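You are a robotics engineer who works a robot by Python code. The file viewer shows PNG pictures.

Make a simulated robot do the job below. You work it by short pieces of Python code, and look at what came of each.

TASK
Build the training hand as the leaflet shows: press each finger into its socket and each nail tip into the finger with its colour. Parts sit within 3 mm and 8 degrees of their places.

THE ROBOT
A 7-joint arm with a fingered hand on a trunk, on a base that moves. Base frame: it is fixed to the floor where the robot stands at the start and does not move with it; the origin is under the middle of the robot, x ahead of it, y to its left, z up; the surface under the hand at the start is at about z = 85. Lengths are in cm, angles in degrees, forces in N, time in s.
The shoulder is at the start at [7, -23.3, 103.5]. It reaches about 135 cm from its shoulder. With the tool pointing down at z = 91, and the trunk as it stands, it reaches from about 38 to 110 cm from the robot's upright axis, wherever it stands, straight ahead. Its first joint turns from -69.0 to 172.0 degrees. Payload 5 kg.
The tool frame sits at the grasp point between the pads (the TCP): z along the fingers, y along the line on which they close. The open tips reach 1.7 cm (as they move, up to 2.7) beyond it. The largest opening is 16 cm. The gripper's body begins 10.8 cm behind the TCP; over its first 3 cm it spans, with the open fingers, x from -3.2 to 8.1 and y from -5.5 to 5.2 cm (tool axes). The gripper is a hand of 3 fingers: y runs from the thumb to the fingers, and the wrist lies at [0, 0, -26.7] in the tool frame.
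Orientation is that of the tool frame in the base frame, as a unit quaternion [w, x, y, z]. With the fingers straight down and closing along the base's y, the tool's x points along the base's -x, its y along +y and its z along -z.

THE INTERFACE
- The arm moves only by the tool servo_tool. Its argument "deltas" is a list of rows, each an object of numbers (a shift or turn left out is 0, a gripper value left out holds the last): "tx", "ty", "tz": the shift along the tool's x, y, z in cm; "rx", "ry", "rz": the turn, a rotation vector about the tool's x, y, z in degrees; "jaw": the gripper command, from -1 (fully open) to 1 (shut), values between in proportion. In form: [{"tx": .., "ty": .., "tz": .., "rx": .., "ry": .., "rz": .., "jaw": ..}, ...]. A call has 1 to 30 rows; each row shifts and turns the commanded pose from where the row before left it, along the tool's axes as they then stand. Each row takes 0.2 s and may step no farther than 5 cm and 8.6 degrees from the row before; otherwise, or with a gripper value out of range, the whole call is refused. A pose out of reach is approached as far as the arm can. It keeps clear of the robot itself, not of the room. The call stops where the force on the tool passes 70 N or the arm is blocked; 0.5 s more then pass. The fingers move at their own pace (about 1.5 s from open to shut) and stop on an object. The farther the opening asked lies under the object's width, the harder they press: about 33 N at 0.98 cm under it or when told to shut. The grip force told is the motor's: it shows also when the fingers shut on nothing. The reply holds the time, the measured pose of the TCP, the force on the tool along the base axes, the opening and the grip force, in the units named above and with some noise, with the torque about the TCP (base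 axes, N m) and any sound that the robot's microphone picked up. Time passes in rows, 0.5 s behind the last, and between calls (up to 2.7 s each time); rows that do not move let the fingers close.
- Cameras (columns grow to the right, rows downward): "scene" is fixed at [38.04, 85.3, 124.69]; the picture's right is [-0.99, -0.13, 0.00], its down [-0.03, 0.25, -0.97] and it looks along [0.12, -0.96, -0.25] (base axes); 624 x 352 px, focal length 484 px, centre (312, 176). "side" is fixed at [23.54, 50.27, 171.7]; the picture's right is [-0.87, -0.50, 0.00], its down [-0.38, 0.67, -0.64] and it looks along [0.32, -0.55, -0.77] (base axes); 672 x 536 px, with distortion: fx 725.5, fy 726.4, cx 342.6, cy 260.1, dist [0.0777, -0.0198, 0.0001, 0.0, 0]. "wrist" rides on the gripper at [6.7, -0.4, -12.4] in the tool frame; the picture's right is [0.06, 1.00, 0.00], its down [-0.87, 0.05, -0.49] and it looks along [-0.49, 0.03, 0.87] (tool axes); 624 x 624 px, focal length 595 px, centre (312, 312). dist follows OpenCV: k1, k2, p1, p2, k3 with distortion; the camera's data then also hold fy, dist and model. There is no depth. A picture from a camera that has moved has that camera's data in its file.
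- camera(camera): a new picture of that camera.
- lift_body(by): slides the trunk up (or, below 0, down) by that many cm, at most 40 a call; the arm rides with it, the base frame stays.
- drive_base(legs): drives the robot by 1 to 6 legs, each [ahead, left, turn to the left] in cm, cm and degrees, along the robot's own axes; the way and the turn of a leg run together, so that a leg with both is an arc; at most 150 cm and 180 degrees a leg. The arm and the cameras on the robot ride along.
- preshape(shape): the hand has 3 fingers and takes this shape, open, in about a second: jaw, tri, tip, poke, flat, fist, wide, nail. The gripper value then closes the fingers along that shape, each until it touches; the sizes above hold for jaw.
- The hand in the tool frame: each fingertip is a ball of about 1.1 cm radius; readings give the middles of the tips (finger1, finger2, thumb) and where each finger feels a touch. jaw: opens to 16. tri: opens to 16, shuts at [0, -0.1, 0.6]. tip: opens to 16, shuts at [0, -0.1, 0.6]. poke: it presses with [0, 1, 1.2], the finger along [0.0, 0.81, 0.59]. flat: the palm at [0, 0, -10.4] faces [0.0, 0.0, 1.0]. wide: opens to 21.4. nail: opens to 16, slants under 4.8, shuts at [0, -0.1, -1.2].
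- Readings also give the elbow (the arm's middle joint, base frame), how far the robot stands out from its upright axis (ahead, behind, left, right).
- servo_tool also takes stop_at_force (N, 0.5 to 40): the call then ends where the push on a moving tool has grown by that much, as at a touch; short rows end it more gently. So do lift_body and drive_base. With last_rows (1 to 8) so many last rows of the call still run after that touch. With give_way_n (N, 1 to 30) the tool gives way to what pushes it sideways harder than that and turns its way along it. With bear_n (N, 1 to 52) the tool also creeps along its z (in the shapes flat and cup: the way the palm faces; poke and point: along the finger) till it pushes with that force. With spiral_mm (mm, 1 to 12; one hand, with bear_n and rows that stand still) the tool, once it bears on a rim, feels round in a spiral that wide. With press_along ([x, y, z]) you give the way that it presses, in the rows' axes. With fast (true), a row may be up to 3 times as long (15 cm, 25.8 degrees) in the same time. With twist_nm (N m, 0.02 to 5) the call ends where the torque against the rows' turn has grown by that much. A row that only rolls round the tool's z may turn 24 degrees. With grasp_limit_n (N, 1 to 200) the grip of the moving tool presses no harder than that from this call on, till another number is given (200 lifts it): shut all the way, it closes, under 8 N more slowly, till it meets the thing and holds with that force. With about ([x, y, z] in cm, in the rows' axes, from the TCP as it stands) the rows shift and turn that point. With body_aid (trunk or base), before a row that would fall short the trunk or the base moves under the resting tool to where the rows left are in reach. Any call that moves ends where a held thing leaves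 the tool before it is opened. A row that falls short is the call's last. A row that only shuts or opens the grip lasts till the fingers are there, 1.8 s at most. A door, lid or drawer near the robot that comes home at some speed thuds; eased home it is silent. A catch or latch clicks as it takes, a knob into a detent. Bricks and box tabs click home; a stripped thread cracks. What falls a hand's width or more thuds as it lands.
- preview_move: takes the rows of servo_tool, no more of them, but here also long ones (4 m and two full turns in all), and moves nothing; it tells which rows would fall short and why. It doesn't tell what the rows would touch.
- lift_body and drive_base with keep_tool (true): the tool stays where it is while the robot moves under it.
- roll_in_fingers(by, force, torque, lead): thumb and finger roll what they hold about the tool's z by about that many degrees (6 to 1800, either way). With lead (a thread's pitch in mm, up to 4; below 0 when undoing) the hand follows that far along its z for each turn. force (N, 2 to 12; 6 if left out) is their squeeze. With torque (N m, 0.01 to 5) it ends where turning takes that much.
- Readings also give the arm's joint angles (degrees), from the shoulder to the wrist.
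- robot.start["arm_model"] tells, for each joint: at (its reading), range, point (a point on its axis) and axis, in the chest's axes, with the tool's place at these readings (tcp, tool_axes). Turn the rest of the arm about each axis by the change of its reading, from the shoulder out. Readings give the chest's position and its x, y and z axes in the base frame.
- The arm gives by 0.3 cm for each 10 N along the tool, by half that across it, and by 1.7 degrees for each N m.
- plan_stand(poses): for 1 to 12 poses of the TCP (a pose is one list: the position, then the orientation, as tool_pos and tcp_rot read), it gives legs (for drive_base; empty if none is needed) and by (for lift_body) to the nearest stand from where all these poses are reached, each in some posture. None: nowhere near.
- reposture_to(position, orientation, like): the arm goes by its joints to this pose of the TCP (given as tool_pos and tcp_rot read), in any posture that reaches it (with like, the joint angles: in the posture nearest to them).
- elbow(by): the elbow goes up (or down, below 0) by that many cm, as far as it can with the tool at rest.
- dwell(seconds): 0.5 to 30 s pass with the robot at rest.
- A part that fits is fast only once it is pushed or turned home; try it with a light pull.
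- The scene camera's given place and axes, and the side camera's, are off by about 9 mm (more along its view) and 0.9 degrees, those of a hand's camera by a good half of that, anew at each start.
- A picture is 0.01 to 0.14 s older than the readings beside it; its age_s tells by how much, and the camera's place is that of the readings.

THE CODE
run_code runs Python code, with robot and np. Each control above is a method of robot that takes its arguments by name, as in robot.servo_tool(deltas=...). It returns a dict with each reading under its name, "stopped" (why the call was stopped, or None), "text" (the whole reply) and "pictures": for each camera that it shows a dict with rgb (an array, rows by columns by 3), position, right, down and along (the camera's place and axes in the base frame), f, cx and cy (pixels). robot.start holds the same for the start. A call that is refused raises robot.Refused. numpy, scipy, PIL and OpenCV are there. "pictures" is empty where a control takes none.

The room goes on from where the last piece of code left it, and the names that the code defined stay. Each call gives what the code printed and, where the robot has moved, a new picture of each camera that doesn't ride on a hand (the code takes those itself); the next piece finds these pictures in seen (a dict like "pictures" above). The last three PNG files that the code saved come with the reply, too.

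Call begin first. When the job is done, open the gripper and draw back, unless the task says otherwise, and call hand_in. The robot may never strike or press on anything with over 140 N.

Request:
begin()

```text
The code runs in /workdir/runs/start0.
t: 0.0
tool_pos: [61.94, 31.26, 115.38]
tcp_rot: [-0.001, 0.0, 1.0, 0.0]
ft_force: [-0.5, 0.3, 0.0]
wrist_torque: [-0.02, -0.02, 0.01]
opening: 16.01
finger_force: 0.0
shape: jaw
fingertips: [[1.49, 9.02, 0.64], [-1.48, 9.02, 0.65], [0.0, -9.11, 0.44]]
joint angles: [143.9, -12.8, -106.0, 70.8, -83.7, 58.5, 79.0]
elbow: [39.77, -7.5, 146.52]
trunk travel left (down, up): [-42.5, 51.5]
robot x, y, heading: [-0.03, -0.02, 0.3]
stands out: [67.8, 28.0, 41.6, 31.6]
chest position: [0.37, -0.02, 103.41]
chest axes: [[1.0, 0.0, -0.0037], [0.0, 1.0, 0.0001], [0.0037, -0.0001, 1.0]]
at 0 s; pictures: scene, side
```

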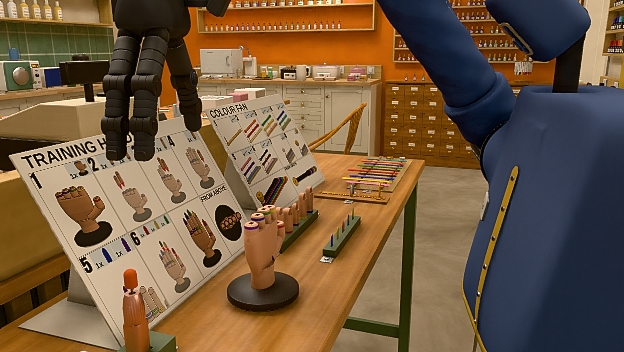

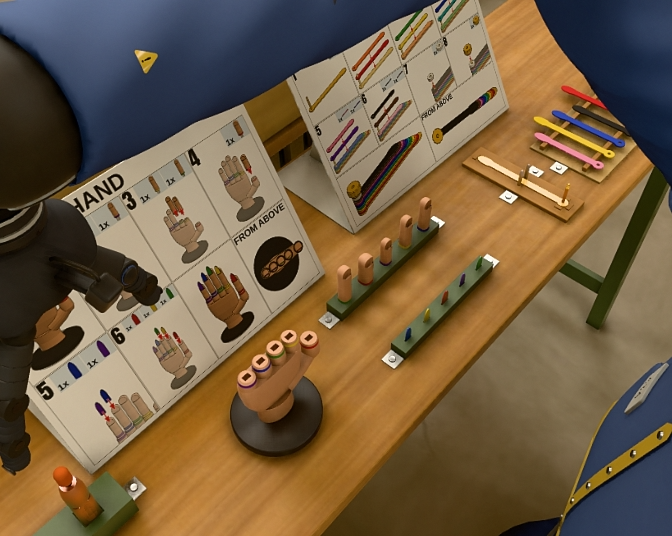

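```python
import numpy as np, cv2
from PIL import Image
print(robot.start.keys())
print(robot.start['arm_model'])
r=robot.camera(camera='wrist')
print(r.keys())
p=r['pictures']['wrist']
print({k:v for k,v in p.items() if k!='rgb'})
Image.fromarray(p['rgb']).save('w.png')
for c in ['scene','side']:
    p=robot.start['pictures'][c]
    print({k:v for k,v in p.items() if k!='rgb'})
    Image.fromarray(p['rgb']).resize((p['rgb'].shape[1]*2,p['rgb'].shape[0]*2),Image.LANCZOS).save(c+'.png')
```

```text
dict_keys(['stopped', 'text', 't', 'tool_pos', 'tcp_rot', 'ft_force', 'wrist_torque', 'opening', 'finger_force', 'shape', 'fingertips', 'joint angles', 'elbow', 'trunk travel left (down, up)', 'robot x, y, heading', 'stands out', 'chest position', 'chest axes', 'pictures', 'arm_model'])
{'at': [143.87, -12.81, -106.05, 70.77, -83.67, 58.5, 79.03], 'range': [[-66.0, 170.0], [-23.0, 147.0], [-147.0, 147.0], [2.0, 144.0], [-84.0, 84.0], [-115.0, 115.0], [-172.0, 172.0]], 'point': [[6.62, -14.52, 0.08], [6.62, -23.31, 0.08], [16.26, -19.58, 13.39], [39.12, -7.33, 43.17], [52.98, 32.93, 44.02], [60.9, 31.4, 39.15], [60.93, 31.4, 33.65]], 'axis': [[0.0, -1.0, 0.0001], [0.8099, -0.0001, -0.5866], [0.572, 0.2217, 0.7897], [-0.8143, 0.2696, 0.5141], [0.5075, -0.0993, 0.8559], [0.1903, 0.9817, 0.001], [0.0064, -0.0002, -1.0]], 'slides': [False, False, False, False, False, False, False], 'tcp': [61.07, 31.39, 12.47], 'tool_axes': [[-1.0, -0.0001, -0.0064], [-0.0001, 1.0, -0.0002], [0.0064, -0.0002, -1.0]]}
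dict_keys(['stopped', 'text', 'taken', 'pictures'])
{'position': array([ 55.21,  30.99, 127.9 ]), 'right': array([-6.270e-02,  9.981e-01,  7.000e-04]), 'down': array([0.8687, 0.0542, 0.4922]), 'along': array([ 0.4913,  0.0315, -0.8704]), 'f': 594.7, 'cx': 312.0, 'cy': 312.0, 'age_s': 0.134}
{'position': array([ 38.04,  85.3 , 124.69]), 'right': array([-0.992 , -0.1263,  0.    ]), 'down': array([-0.0321,  0.252 , -0.9672]), 'along': array([ 0.1221, -0.9594, -0.2541]), 'f': 483.6, 'cx': 312.0, 'cy': 176.0, 'age_s': 0.133}
{'position': array([ 23.54,  50.27, 171.7 ]), 'right': array([-0.8687, -0.4953,  0.    ]), 'down': array([-0.3813,  0.6688, -0.6383]), 'along': array([ 0.3161, -0.5545, -0.7698]), 'f': 725.5, 'cx': 342.6, 'cy': 260.1, 'fy': 726.4, 'dist': array([ 0.0777, -0.0198,  0.0001,  0.    ,  0.    ]), 'model': 'radial', 'age_s': 0.126}
at 0 s; pictures: w.png, scene.png, side.png
```

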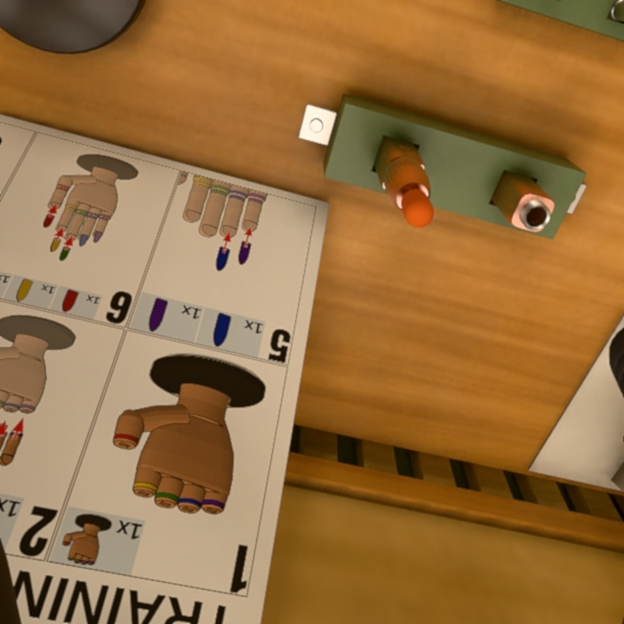

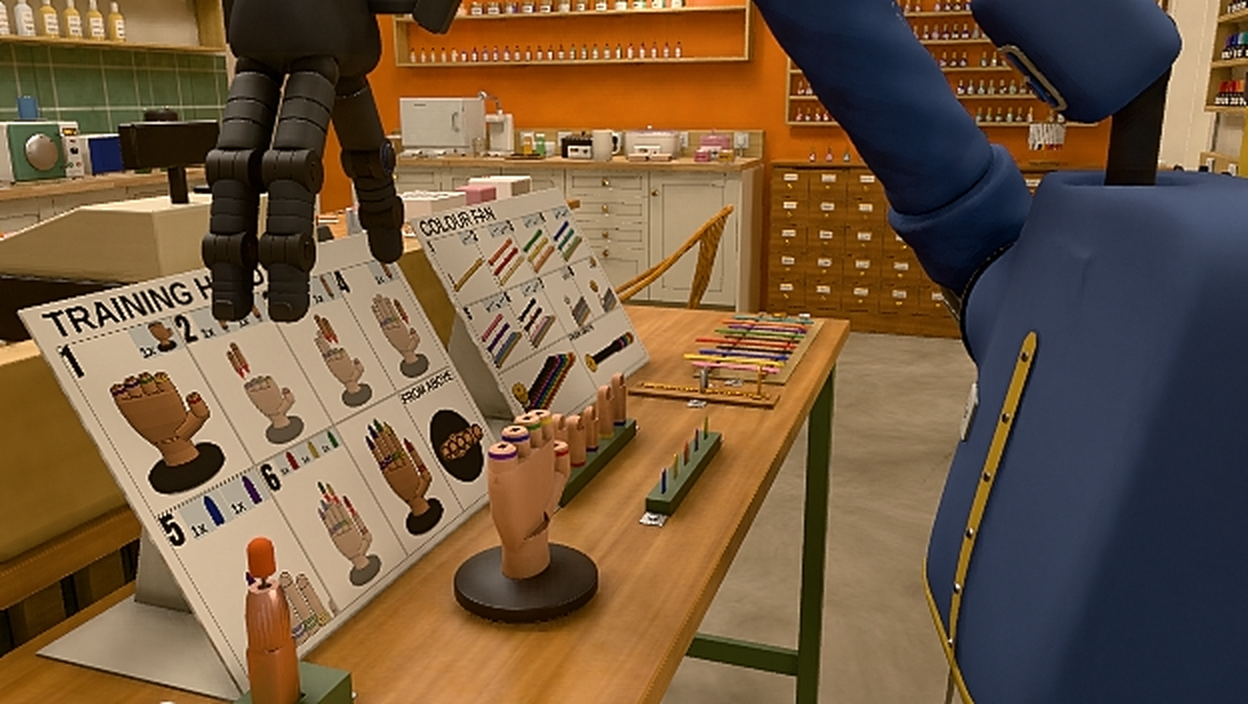

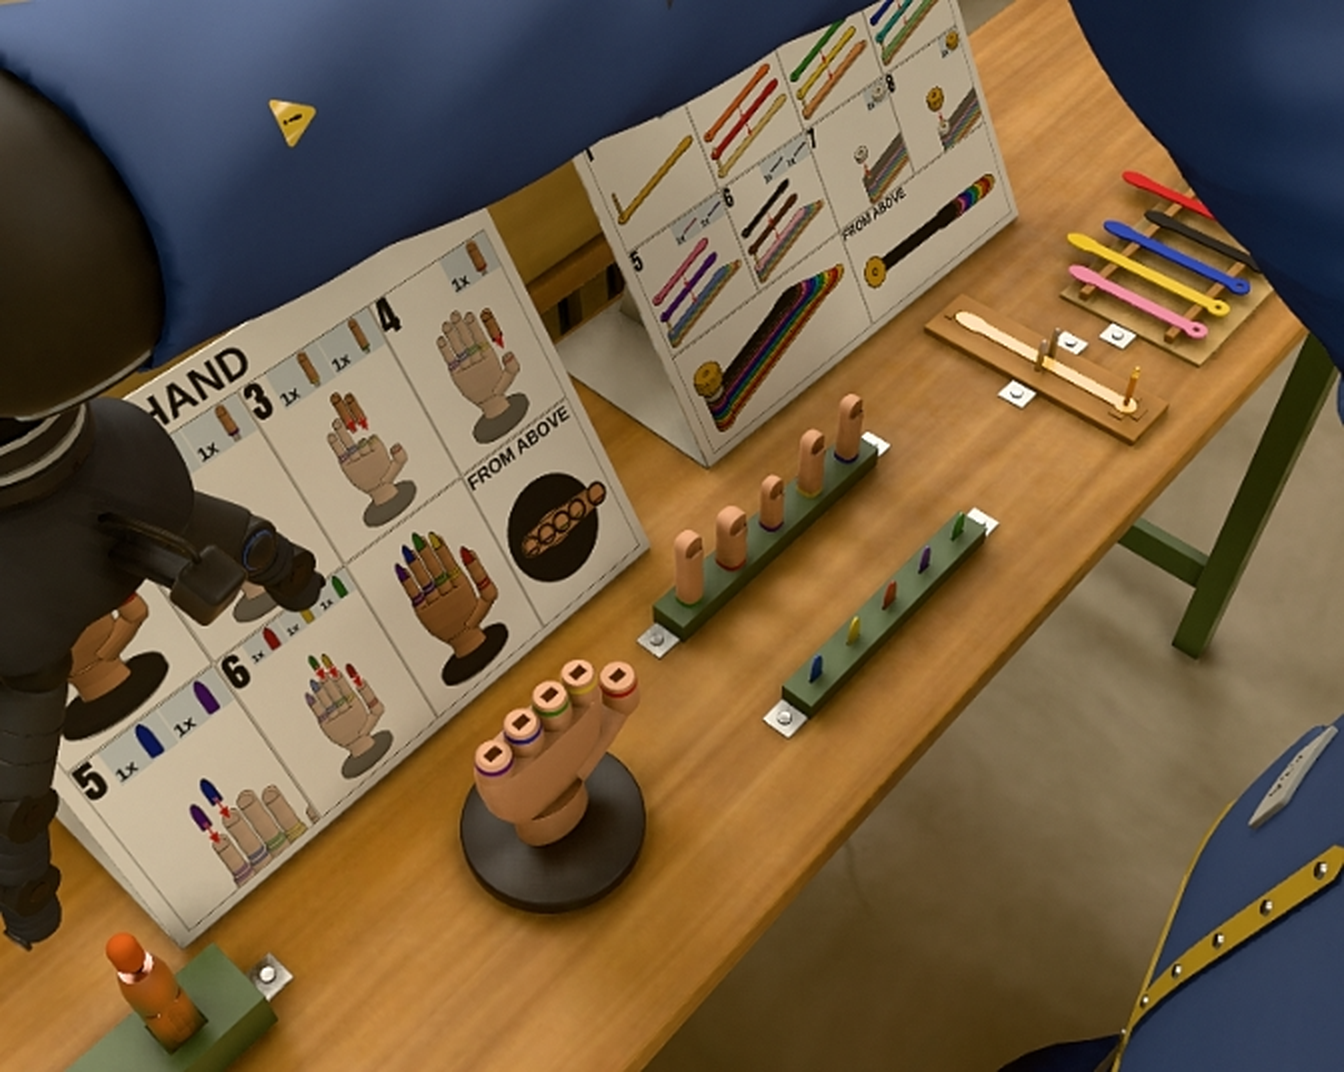

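```python
from scipy.spatial.transform import Rotation as Rot
import time, pickle
S={'r':robot.start}
def q2R(q): return Rot.from_quat([q[1],q[2],q[3],q[0]]).as_matrix()
def R2q(R):
    q=Rot.from_matrix(R).as_quat(); return [q[3],q[0],q[1],q[2]]
def ray(p,u,v):
    fx=p['f']; fy=p.get('fy',fx)
    if 'dist' in p:
        K=np.array([[fx,0,p['cx']],[0,fy,p['cy']],[0,0,1]])
        x,y=cv2.undistortPoints(np.array([[[u,v]]],float),K,np.array(p['dist']))[0,0]
    else:
        x=(u-p['cx'])/fx; y=(v-p['cy'])/fy
    d=np.array(p['along'])+x*np.array(p['right'])+y*np.array(p['down'])
    return np.array(p['position']),d/np.linalg.norm(d)
def onz(p,u,v,z):
    o,d=ray(p,u,v); return o+d*(z-o[2])/d[2]
def proj(p,X):
    X=np.atleast_2d(X)-p['position']
    x=X@p['right']/(X@p['along']); y=X@p['down']/(X@p['along'])
    if 'dist' in p:
        k=p['dist']; r2=x*x+y*y; s=1+k[0]*r2+k[1]*r2*r2; x=x*s;y=y*s
    return np.stack([p['cx']+p['f']*x,p['cy']+p.get('fy',p['f'])*y],-1).squeeze()
def tri(obs):
    A=np.zeros((3,3));b=np.zeros(3)
    rs=[ray(*o) for o in obs]
    for o,d in rs:
        M=np.eye(3)-np.outer(d,d);A+=M;b+=M@o
    X=np.linalg.solve(A,b)
    return X,[round(float(np.linalg.norm(np.cross(X-o,d))),3) for o,d in rs]
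sd=robot.start['pictures']['side']; sc=robot.start['pictures']['scene']
for n,a,b in [('purple sock',(246,378),(251,225)),('red sock',(309,339),(280,222)),('blue nail',(408,329),(332,235)),('blue finger top',(425,199),(309,187)),('orange',(61,470),(130,270)),('nailrack screw',(392,358),(327,259)),('leaflet TR',(243,105),(190,116))]:
    print(n,tri([(sd,*a),(sc,*b)]))
for n,a in [('hand base',(276,416)),('frack0',(328,320)),('frack1',(438,222)),('nrack0',(392,358)),('nrack1',(491,261)),('leaf BL',(92,472)),('leaf BR',(324,275)),('edge',(320,535)),('edge2',(650,168))]:
    print(n,onz(sd,*a,85.2))
```

```text
purple sock (array([55.13141921, 18.49092924, 98.85618206]), [0.692, 0.692])
red sock (array([52.6695094 ,  8.74809996, 95.92340008]), [0.647, 0.647])
blue nail (array([44.4882877 , -3.0926582 , 89.24515914]), [0.884, 0.884])
blue finger top (array([ 51.79154809, -23.14744593,  93.04479722]), [0.793, 0.793])
orange (array([64.84465594, 37.11893608, 99.85012641]), [0.506, 0.506])
nailrack screw (array([ 4.51630908e+01, -6.65060793e-02,  8.54898868e+01]), [0.868, 0.868])
leaflet TR (array([ 74.40292749, -10.20880305, 110.88558177]), [1.159, 1.159])
hand base [53.51389474 15.30747167 85.2       ]
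frack0 [55.3196904 -1.20692   85.2      ]
frack1 [ 49.61957061 -26.61941938  85.2       ]
nrack0 [44.34005071 -0.09213185 85.2       ]
nrack1 [ 39.08755499 -23.21785085  85.2       ]
leaf BL [69.10929824 32.69974826 85.2       ]
leaf BR [60.06161823 -8.07703571 85.2       ]
edge [40.69770707 25.50618206 85.2       ]
edge2 [ 23.640762  -55.6760166  85.2      ]
at 0 s; pictures: none, as the robot has not moved
```

```python
def upd(r):
    if 'tool_pos' in r: S['r']=r
    return r
def cur():
    r=S['r']; return np.array(r['tool_pos'],float),q2R(r['tcp_rot'])
def brief(r):
    print({k:r.get(k) for k in ['stopped','t','tool_pos','tcp_rot','ft_force','wrist_torque','opening','finger_force','joint angles']})
def Rz(a): return Rot.from_euler('z',a,degrees=True).as_matrix()
def Ry(a): return Rot.from_euler('y',a,degrees=True).as_matrix()
def Rx(a): return Rot.from_euler('x',a,degrees=True).as_matrix()
RD=np.array([[-1,0,0],[0,1,0],[0,0,-1.]])
def mkrows(p0,R0,p1,R1,step=4.0,astep=7.0,nmin=1):
    rv=Rot.from_matrix(R0.T@R1).as_rotvec(degrees=True)
    n=int(max(nmin,np.ceil(np.linalg.norm(p1-p0)/step),np.ceil(np.linalg.norm(rv)/astep)))
    rows=[];R=R0.copy();dR=Rot.from_rotvec(rv/n,degrees=True).as_matrix()
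    for i in range(n):
        t=R.T@((p1-p0)/n)
        rows.append(dict(tx=float(t[0]),ty=float(t[1]),tz=float(t[2]),rx=float(rv[0]/n),ry=float(rv[1]/n),rz=float(rv[2]/n)))
        R=R@dR
    return rows
def prev(p1,R1):
    p0,R0=cur(); r=robot.preview_move(deltas=mkrows(p0,R0,np.array(p1,float),R1)); print(r['text'])
def goto(p1,R1=None,step=4.0,astep=7.0,quiet=False,**kw):
    p0,R0=cur()
    if R1 is None: R1=R0
    rows=mkrows(p0,R0,np.array(p1,float),R1,step,astep)
    for i in range(0,len(rows),30):
        r=upd(robot.servo_tool(deltas=rows[i:i+30],**kw))
        if r['stopped']: break
    if not quiet or r['stopped']: brief(r)
    return r
PICS={}
def snap(name,cam='wrist',save=True,scale=1.5):
    p=robot.camera(camera=cam)['pictures'][cam]; p=dict(p); p['tp'],p['tR']=cur(); PICS[name]=p
    if save:
        im=Image.fromarray(p['rgb']); im.resize((int(im.width*scale),int(im.height*scale)),Image.LANCZOS).save(name+'.png')
    return p
prev([48,12,118],RD)
prev([48,12,118],Rz(-12)@Ry(-20)@RD)
```

```text
every row is in reach
fingertips at the last pose, as now bent (base frame): [[46.4, 21.1, 117.4], [49.4, 21.1, 117.4], [47.9, 2.9, 117.6]]
every row is in reach
fingertips at the last pose, as now bent (base frame): [[48.6, 21.2, 116.9], [51.3, 20.6, 118.0], [46.1, 3.1, 117.6]]
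at 0 s; pictures: scene, side
```

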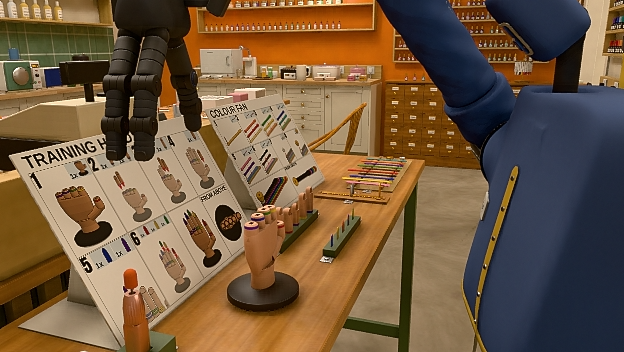

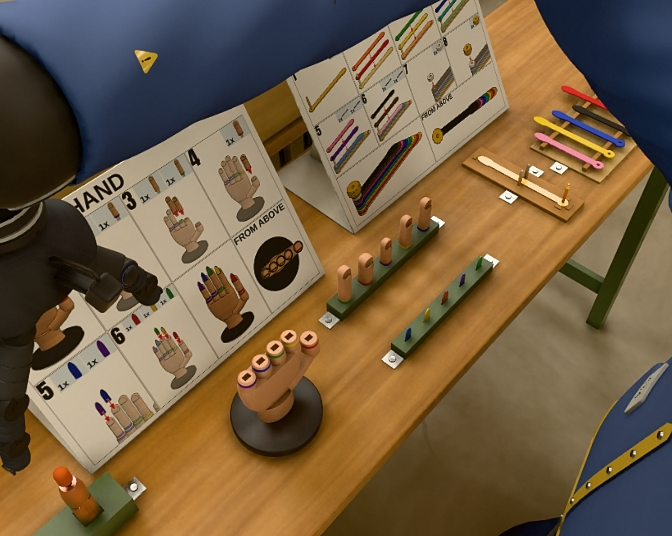

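```python
goto([52,14,117],Rz(-12)@Ry(-17)@RD)
p=snap('l1',save=False)
Image.fromarray(p['rgb'][::-1,::-1]).resize((1248,1248),Image.LANCZOS).save('l1.png')
```

```text
{'stopped': None, 't': 1.6, 'tool_pos': [52.01, 14.01, 116.96], 'tcp_rot': [0.148, 0.103, 0.984, -0.013], 'ft_force': [0.8, 0.1, -0.7], 'wrist_torque': [-0.01, 0.01, -0.02], 'opening': 16.02, 'finger_force': 0.0, 'joint angles': [155.2, 7.7, -99.8, 108.6, -74.0, 44.8, 113.3]}
at 2 s; pictures: scene, side, l1.png
```

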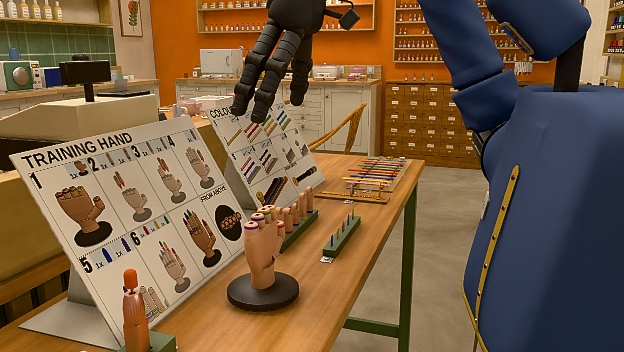

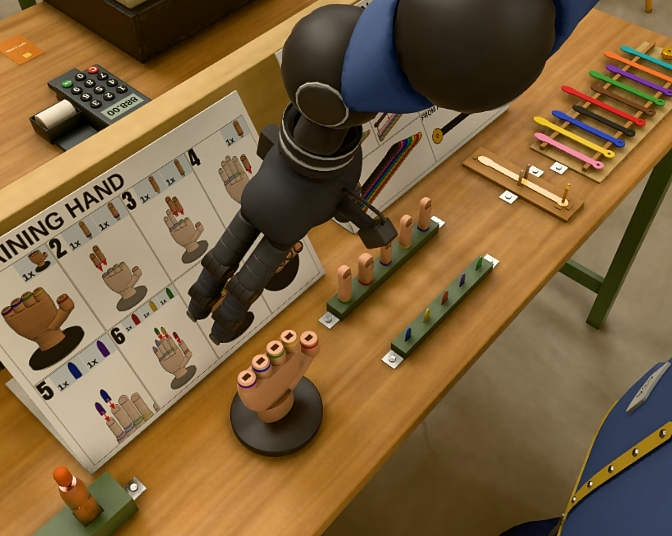

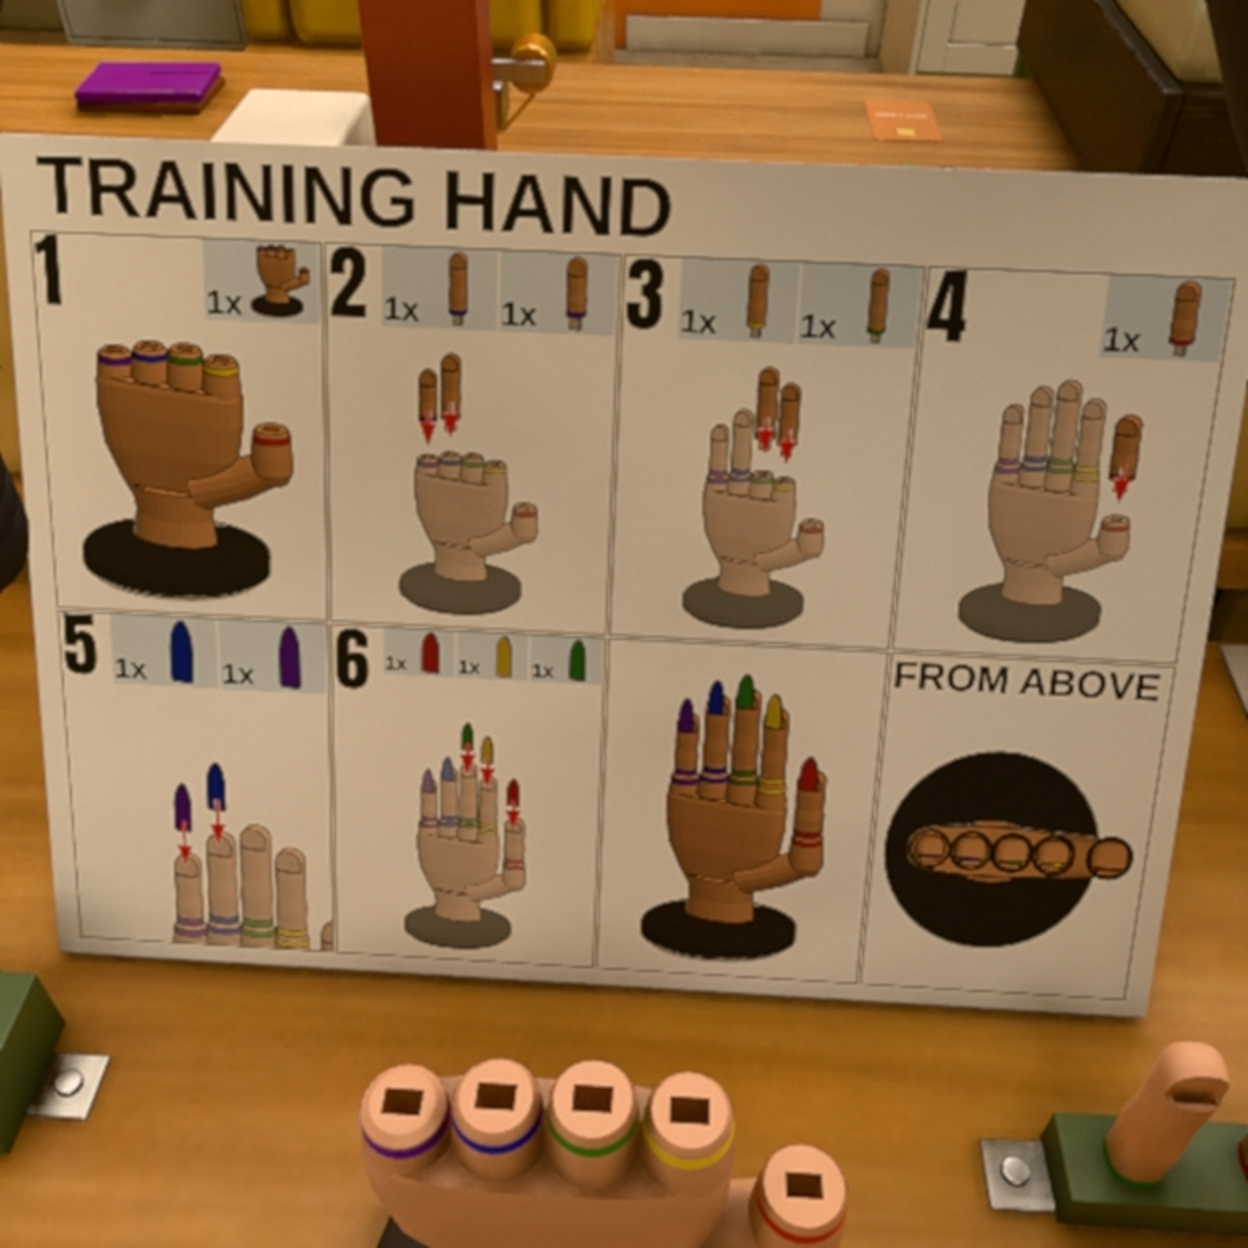

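```python
def snap(name,save=True,scale=2):
    p=dict(robot.camera(camera='wrist')['pictures']['wrist'])
    p['rgb']=np.ascontiguousarray(p['rgb'][::-1,::-1]); p['right']=-p['right']; p['down']=-p['down']
    p['tp'],p['tR']=cur(); PICS[name]=p
    if save:
        im=Image.fromarray(p['rgb']); im.resize((int(im.width*scale),int(im.height*scale)),Image.LANCZOS).save(name+'.png')
    return p
def settle(s=0.5): return upd(robot.dwell(seconds=s))
settle(); snap('a0',save=False)
goto([51,14,108],Rz(-12)@RD); settle(); snap('a1')
goto([49,-12,108],Rz(-12)@RD); settle(); snap('a2')
goto([41,-10,100],Rz(-12)@RD); settle(); snap('a3')
```

```text
{'stopped': None, 't': 3.3, 'tool_pos': [50.74, 14.4, 108.18], 'tcp_rot': [-0.001, 0.103, 0.995, -0.002], 'ft_force': [0.5, 0.2, -0.2], 'wrist_torque': [-0.04, 0.05, 0.02], 'opening': 16.02, 'finger_force': 0.0, 'joint angles': [143.4, 9.9, -98.7, 110.2, -69.6, 49.3, 117.2]}
{'stopped': None, 't': 6.3, 'tool_pos': [48.88, -12.06, 107.74], 'tcp_rot': [0.0, 0.108, 0.994, -0.001], 'ft_force': [0.4, 0.0, -0.1], 'wrist_torque': [0.0, -0.02, 0.02], 'opening': 16.02, 'finger_force': 0.0, 'joint angles': [152.8, 34.8, -109.7, 127.6, -73.0, 50.8, 103.7]}
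{'stopped': None, 't': 8.5, 'tool_pos': [41.0, -9.87, 100.39], 'tcp_rot': [0.001, 0.104, 0.995, 0.001], 'ft_force': [-1.2, -0.3, 0.1], 'wrist_torque': [-0.01, 0.0, 0.02], 'opening': 16.02, 'finger_force': 0.0, 'joint angles': [149.3, 35.6, -103.7, 140.9, -63.3, 46.2, 122.5]}
at 9 s; pictures: scene, side, a1.png, a2.png, a3.png
```

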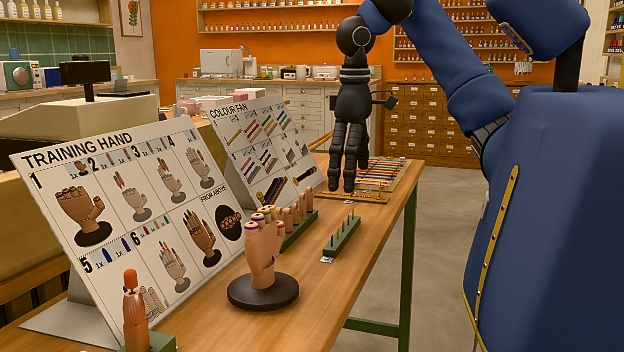

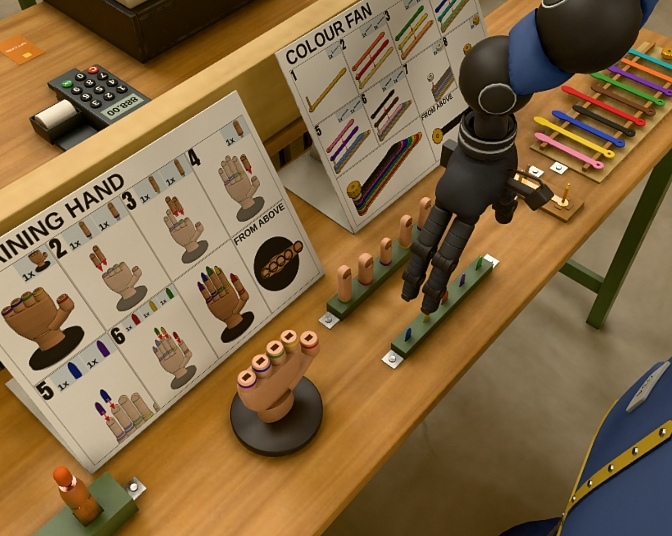

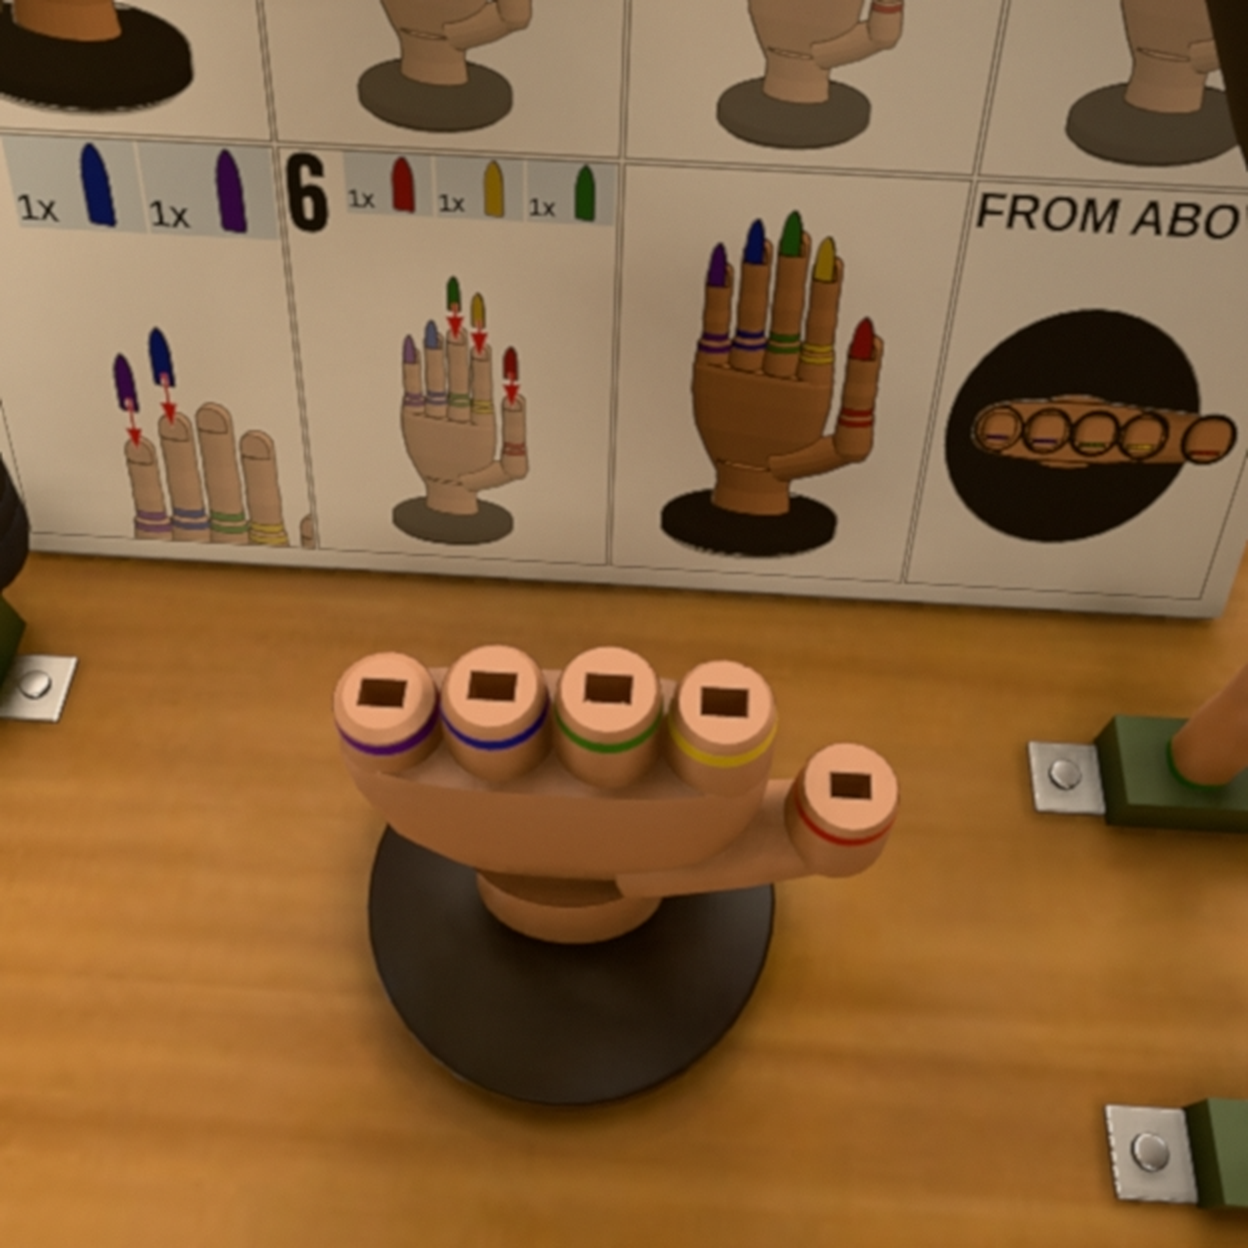

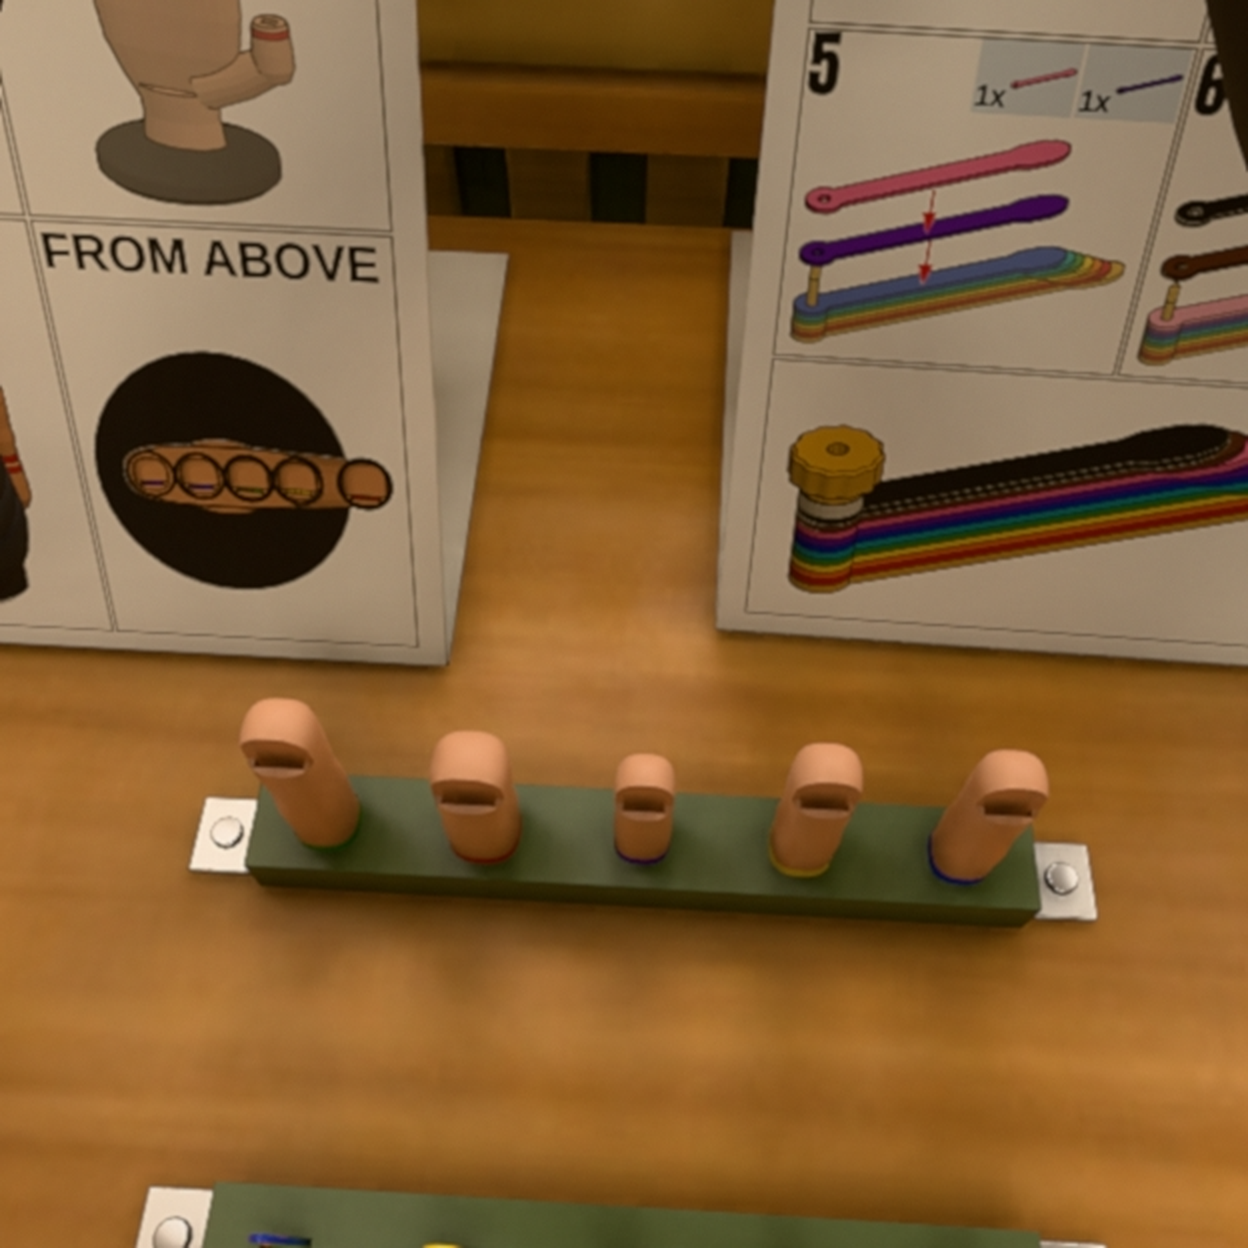

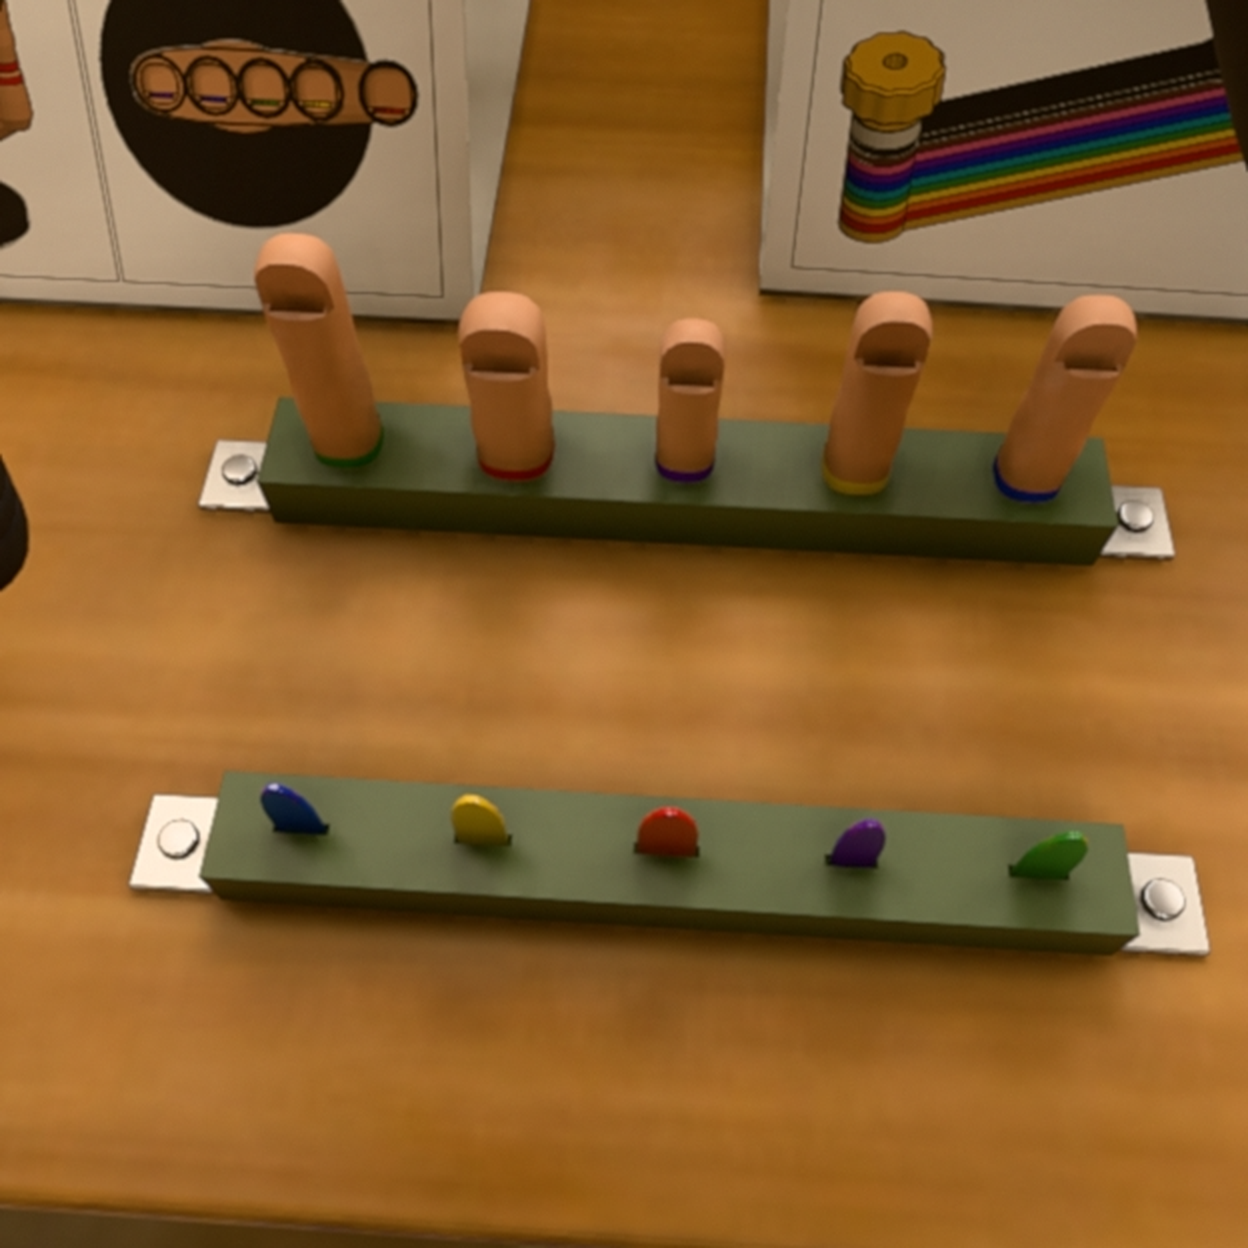

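```python
settle(); brief(S['r'])
for yaw in [78,-102]:
    R=Rz(yaw)@RD
    for P in [[42,-10,105],[40,-21,90],[44,-3,90],[51,-23,92],[55,19,104],[55,19,115],[53,9,100]]:
        print(yaw,P); 
        p0,R0=cur(); rv=Rot.from_matrix(R0.T@R).as_rotvec(degrees=True)
        r=robot.preview_move(deltas=mkrows(p0,R0,np.array(P,float),R)); print('   ',r['text'].split('\n')[0][:300])
print(r.keys())
```

```text
{'stopped': None, 't': 9.5, 'tool_pos': [40.99, -9.89, 100.4], 'tcp_rot': [0.001, 0.104, 0.995, 0.001], 'ft_force': [1.2, -0.1, 0.1], 'wrist_torque': [-0.03, 0.01, -0.02], 'opening': 16.02, 'finger_force': 0.0, 'joint angles': [149.3, 35.6, -103.8, 140.9, -63.3, 46.2, 122.5]}
78 [42, -10, 105]
    every row is in reach
78 [40, -21, 90]
    would fall short: row 4, 5, 6, 7, 8, 9, 10, 11, 12, 13 (row 4: joint 1, 4 at its end (1 is at the shoulder); short by 0.5 cm and 2.0 degrees; the last pose is in reach with the trunk moved by -15.0 cm; with body_aid the robot looks for a place from which the rows are in reach)
78 [44, -3, 90]
    every row is in reach
78 [51, -23, 92]
    every row is in reach
78 [55, 19, 104]
    every row is in reach
78 [55, 19, 115]
    every row is in reach
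78 [53, 9, 100]
    every row is in reach
-102 [42, -10, 105]
    would fall short: row 9, 10, 11, 12, 13 (row 9: joint 7 at its end (1 is at the shoulder); short by 0.3 cm and 7.0 degrees; another posture of the arm reaches the last pose; with body_aid the robot looks for a place from which the rows are in reach)
-102 [40, -21, 90]
    would fall short: row 4, 5, 6, 7, 8, 9, 11, 13 (row 4: joint 1, 4 at its end (1 is at the shoulder); short by 0.5 cm and 2.0 degrees; the last pose is in reach with the trunk moved by -15.0 cm; with body_aid the robot looks for a place from which the rows are in reach)
-102 [44, -3, 90]
    would fall short: row 7, 8, 9, 10, 11, 12, 13 (row 7: joint 7 at its end (1 is at the shoulder); short by 0.3 cm and 2.0 degrees; another posture of the arm reaches the last pose; with body_aid the robot looks for a place from which the rows are in reach)
-102 [51, -23, 92]
    would fall short: row 11, 12, 13 (row 11: joint 5, 7 at its end (1 is at the shoulder); short by 1.2 cm and 6.0 degrees; another posture of the arm reaches the last pose; with body_aid the robot looks for a place from which the rows are in reach)
-102 [55, 19, 104]
    would fall short: row 8, 9, 10, 11, 12, 13 (row 8: joint 5, 7 at its end (1 is at the shoulder); short by 0.5 cm and 1.0 degrees; another posture of the arm reaches the last pose; with body_aid the robot looks for a place from which the rows are in reach)
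-102 [55, 19, 115]
    would fall short: row 9, 10, 11, 12, 13 (row 9: joint 5, 7 at its end (1 is at the shoulder); short by 0.4 cm and 1.0 degrees; another posture of the arm reaches the last pose; with body_aid the robot looks for a place from which the rows are in reach)
-102 [53, 9, 100]
    would fall short: row 8, 9, 10, 11, 12, 13 (row 8: joint 5, 7 at its end (1 is at the shoulder); short by 0.6 cm and 2.0 degrees; another posture of the arm reaches the last pose; with body_aid the robot looks for a place from which the rows are in reach)
dict_keys(['stopped', 'text', 'would fall short', 'fingertips at the last pose, as now bent (base frame)', 'pictures'])
at 10 s; pictures: scene, side
```

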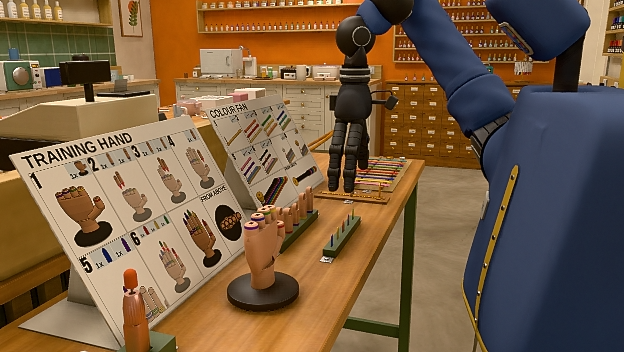

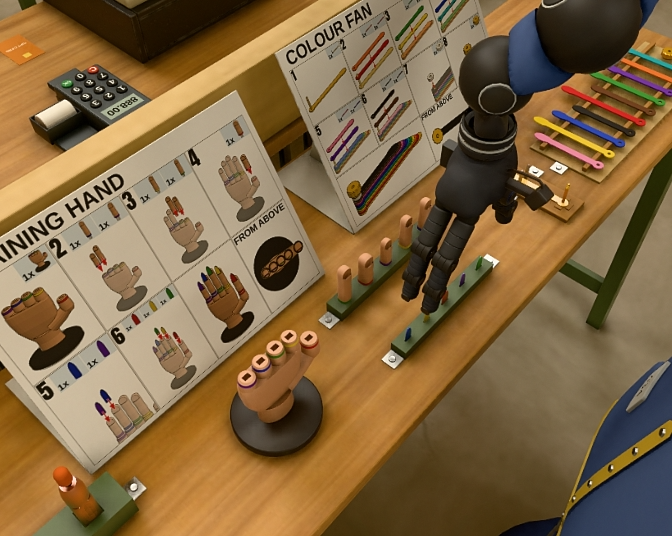

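```python
goto([43,-8,106],Rz(-12)@RD)
r=upd(robot.drive_base(legs=[[-8,0,0]])); print(r['text'])
settle(); print(S['r']['text'])
R=Rz(78)@RD
for P in [[40,-21,90],[44,-3,90],[51,-23,92],[55,19,104],[55,19,115],[53,9,100]]:
    p0,R0=cur()
    r=robot.preview_move(deltas=mkrows(p0,R0,np.array(P,float),R)); print(P,'   ',r['text'].split('\n')[0][:300])
```

```text
{'stopped': None, 't': 10.5, 'tool_pos': [42.98, -8.01, 105.84], 'tcp_rot': [0.001, 0.104, 0.995, 0.002], 'ft_force': [0.7, -0.1, 0.3], 'wrist_torque': [-0.01, 0.0, -0.04], 'opening': 16.02, 'finger_force': 0.0, 'joint angles': [151.9, 33.4, -103.5, 133.9, -66.5, 51.2, 117.3]}
t: 11.7
tool_pos: [35.51, -8.0, 105.75]
tcp_rot: [-0.001, 0.104, 0.995, 0.001]
ft_force: [-0.2, -0.2, 0.2]
wrist_torque: [0.0, 0.06, 0.02]
opening: 16.02
finger_force: 0.0
shape: jaw
fingertips: [[1.55, 9.02, 0.6], [-1.55, 9.01, 0.6], [0.0, -9.11, 0.44]]
joint angles: [151.8, 33.3, -103.6, 133.8, -66.5, 51.1, 117.1]
elbow: [23.06, -51.06, 145.99]
trunk travel left (down, up): [-42.5, 51.5]
robot x, y, heading: [-7.76, 0.16, 0.1]
stands out: [49.4, 28.0, 28.0, 60.2]
chest position: [-7.54, -0.36, 103.43]
chest axes: [[1.0, 0.0001, -0.0043], [-0.0001, 1.0, 0.0033], [0.0043, -0.0033, 1.0]]
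t: 12.2
tool_pos: [35.19, -7.92, 105.84]
tcp_rot: [0.002, 0.104, 0.995, 0.002]
ft_force: [-0.8, -0.1, 0.8]
mean force: [0.41, -0.11, 0.52]
wrist_torque: [0.0, 0.05, 0.02]
opening: 16.02
finger_force: 0.0
shape: jaw
fingertips: [[1.55, 9.02, 0.6], [-1.55, 9.01, 0.6], [0.0, -9.11, 0.44]]
joint angles: [151.8, 33.3, -103.5, 133.9, -66.5, 51.1, 117.3]
elbow: [22.89, -51.11, 146.42]
trunk travel left (down, up): [-42.5, 51.5]
robot x, y, heading: [-7.78, 0.16, 0.1]
stands out: [49.1, 28.0, 28.0, 60.2]
chest position: [-7.63, -0.26, 103.54]
chest axes: [[1.0, -0.0001, -0.0029], [0.0001, 1.0, 0.0033], [0.0029, -0.0033, 1.0]]
[40, -21, 90]     every row is in reach
[44, -3, 90]     every row is in reach
[51, -23, 92]     every row is in reach
[55, 19, 104]     every row is in reach
[55, 19, 115]     every row is in reach
[53, 9, 100]     every row is in reach
at 12 s; pictures: scene, side
```

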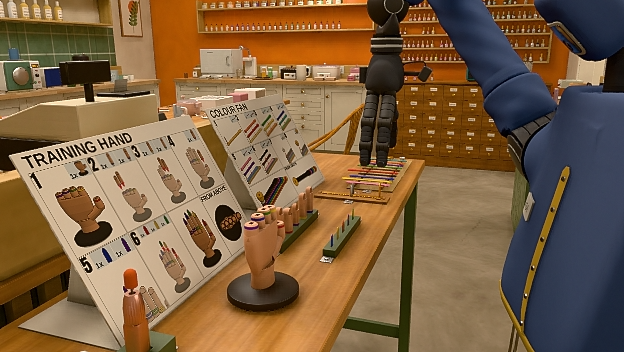

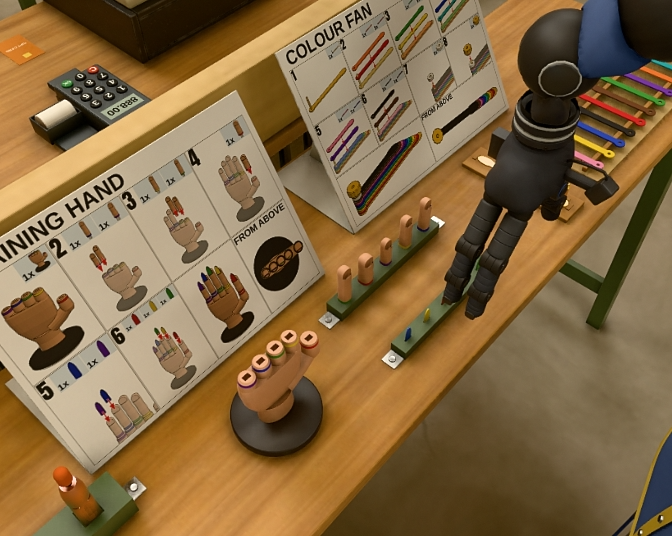

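```python
def view(name,P,R,save=False):
    r=goto(P,R,quiet=True)
    settle(0.8); snap(name,save=save)
    p,Rm=cur(); print(name,p,np.round(Rot.from_matrix(R.T@Rm).as_rotvec(degrees=True),2),S['r']['joint angles'])
V=[('c0',[44,-10,102],Rz(-12)@RD),
('c1',[48,-11,104],Rz(-12)@Ry(15)@RD),
('c2',[44,-10,102],Rz(-12)@Ry(-15)@RD),
('c3',[46,-2,106],Rz(-35)@RD),
('c4',[51,12,108],Rz(-30)@RD),
('c5',[53,14,105],Rz(-12)@RD),
('c6',[55,14,106],Rz(-12)@Ry(18)@RD),
('c7',[50,14,106],Rz(-12)@Ry(-15)@RD),
('c8',[52,13,107],Rz(18)@RD),
('c9',[53,12,107],Rz(48)@RD),
('c10',[53,11,107],Rz(78)@RD),
('c11',[54,16,105],Rz(78)@RD),
('c12',[53,12,107],Rz(105)@RD),
('c13',[49,0,110],Rz(78)@RD),
('c14',[48,-14,105],Rz(78)@RD),
('c15',[46,-17,102],Rz(48)@RD),
('c16',[46,-13,102],Rz(18)@RD),
]
for v in V: view(*v)
def montage(names,fn,cols=3,s=416):
    rows=(len(names)+cols-1)//cols
    M=Image.new('RGB',(cols*s,rows*s))
    for i,n in enumerate(names): M.paste(Image.fromarray(PICS[n]['rgb']).resize((s,s),Image.LANCZOS),((i%cols)*s,(i//cols)*s))
    M.save(fn)
montage([v[0] for v in V[:9]],'m1.png'); montage([v[0] for v in V[9:]],'m2.png')
```

```text
c0 [ 43.96 -10.17 102.05] [ 0.15  0.33 -0.18] [147.0, 32.5, -111.5, 127.9, -69.2, 44.2, 106.1]
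c1 [ 48.12 -10.79 103.92] [-0.09 -0.55 -0.1 ] [145.4, 30.1, -118.7, 115.2, -71.3, 57.3, 92.5]
c2 [ 43.83 -10.11 102.18] [-0.11  0.45  0.29] [152.1, 31.0, -110.7, 135.3, -67.8, 32.8, 114.1]
c3 [ 45.86  -1.91 105.85] [ 0.29 -0.21 -0.09] [147.3, 23.8, -109.2, 119.9, -68.0, 47.5, 131.2]
c4 [ 51.06  11.87 107.91] [0.03 0.11 0.13] [145.0, 9.4, -108.9, 103.8, -67.0, 50.3, 125.9]
c5 [ 53.05  14.01 105.21] [-0.26 -0.32 -0.18] [144.0, 6.7, -111.7, 102.6, -62.6, 48.6, 109.4]
c6 [ 54.94  14.05 105.99] [-0.09  0.17  0.19] [139.6, 5.2, -116.5, 91.0, -64.0, 66.7, 99.6]
c7 [ 50.06  13.95 105.94] [ 0.06  0.31 -0.08] [149.2, 5.8, -108.1, 111.3, -64.1, 37.3, 117.5]
c8 [ 52.09  13.08 106.97] [ 0.11  0.02 -0.19] [147.9, 6.7, -114.5, 103.2, -59.2, 51.9, 80.0]
c9 [ 52.85  12.01 106.98] [-0.1  -0.05  0.1 ] [151.1, 6.2, -119.8, 103.8, -52.2, 53.7, 51.9]
c10 [ 53.08  10.86 106.99] [0.18 0.14 0.18] [152.5, 6.2, -121.9, 104.5, -50.2, 54.1, 22.1]
c11 [ 53.97  16.16 104.99] [0.   0.   0.09] [149.3, 2.1, -120.0, 100.9, -50.1, 52.9, 24.2]
c12 [ 53.01  12.   107.06] [ 0.    0.   -0.11] [152.5, 5.4, -121.9, 103.9, -49.3, 54.5, -4.3]
c13 [ 4.9030e+01 -4.0000e-02  1.1011e+02] [-0.07  0.09 -0.07] [154.2, 18.6, -117.9, 112.8, -61.8, 53.7, 14.5]
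c14 [ 47.89 -14.23 104.94] [ 0.45 -0.37 -0.07] [153.5, 32.8, -121.5, 123.1, -67.6, 46.3, 6.8]
c15 [ 45.93 -16.89 101.83] [-0.15  0.06 -0.31] [152.2, 36.6, -121.0, 127.4, -68.8, 43.7, 37.1]
c16 [ 46.27 -12.83 102.  ] [0.14 0.6  0.39] [149.5, 33.2, -117.3, 126.0, -68.4, 44.1, 71.5]
at 49 s; pictures: scene, side, m1.png, m2.png
```

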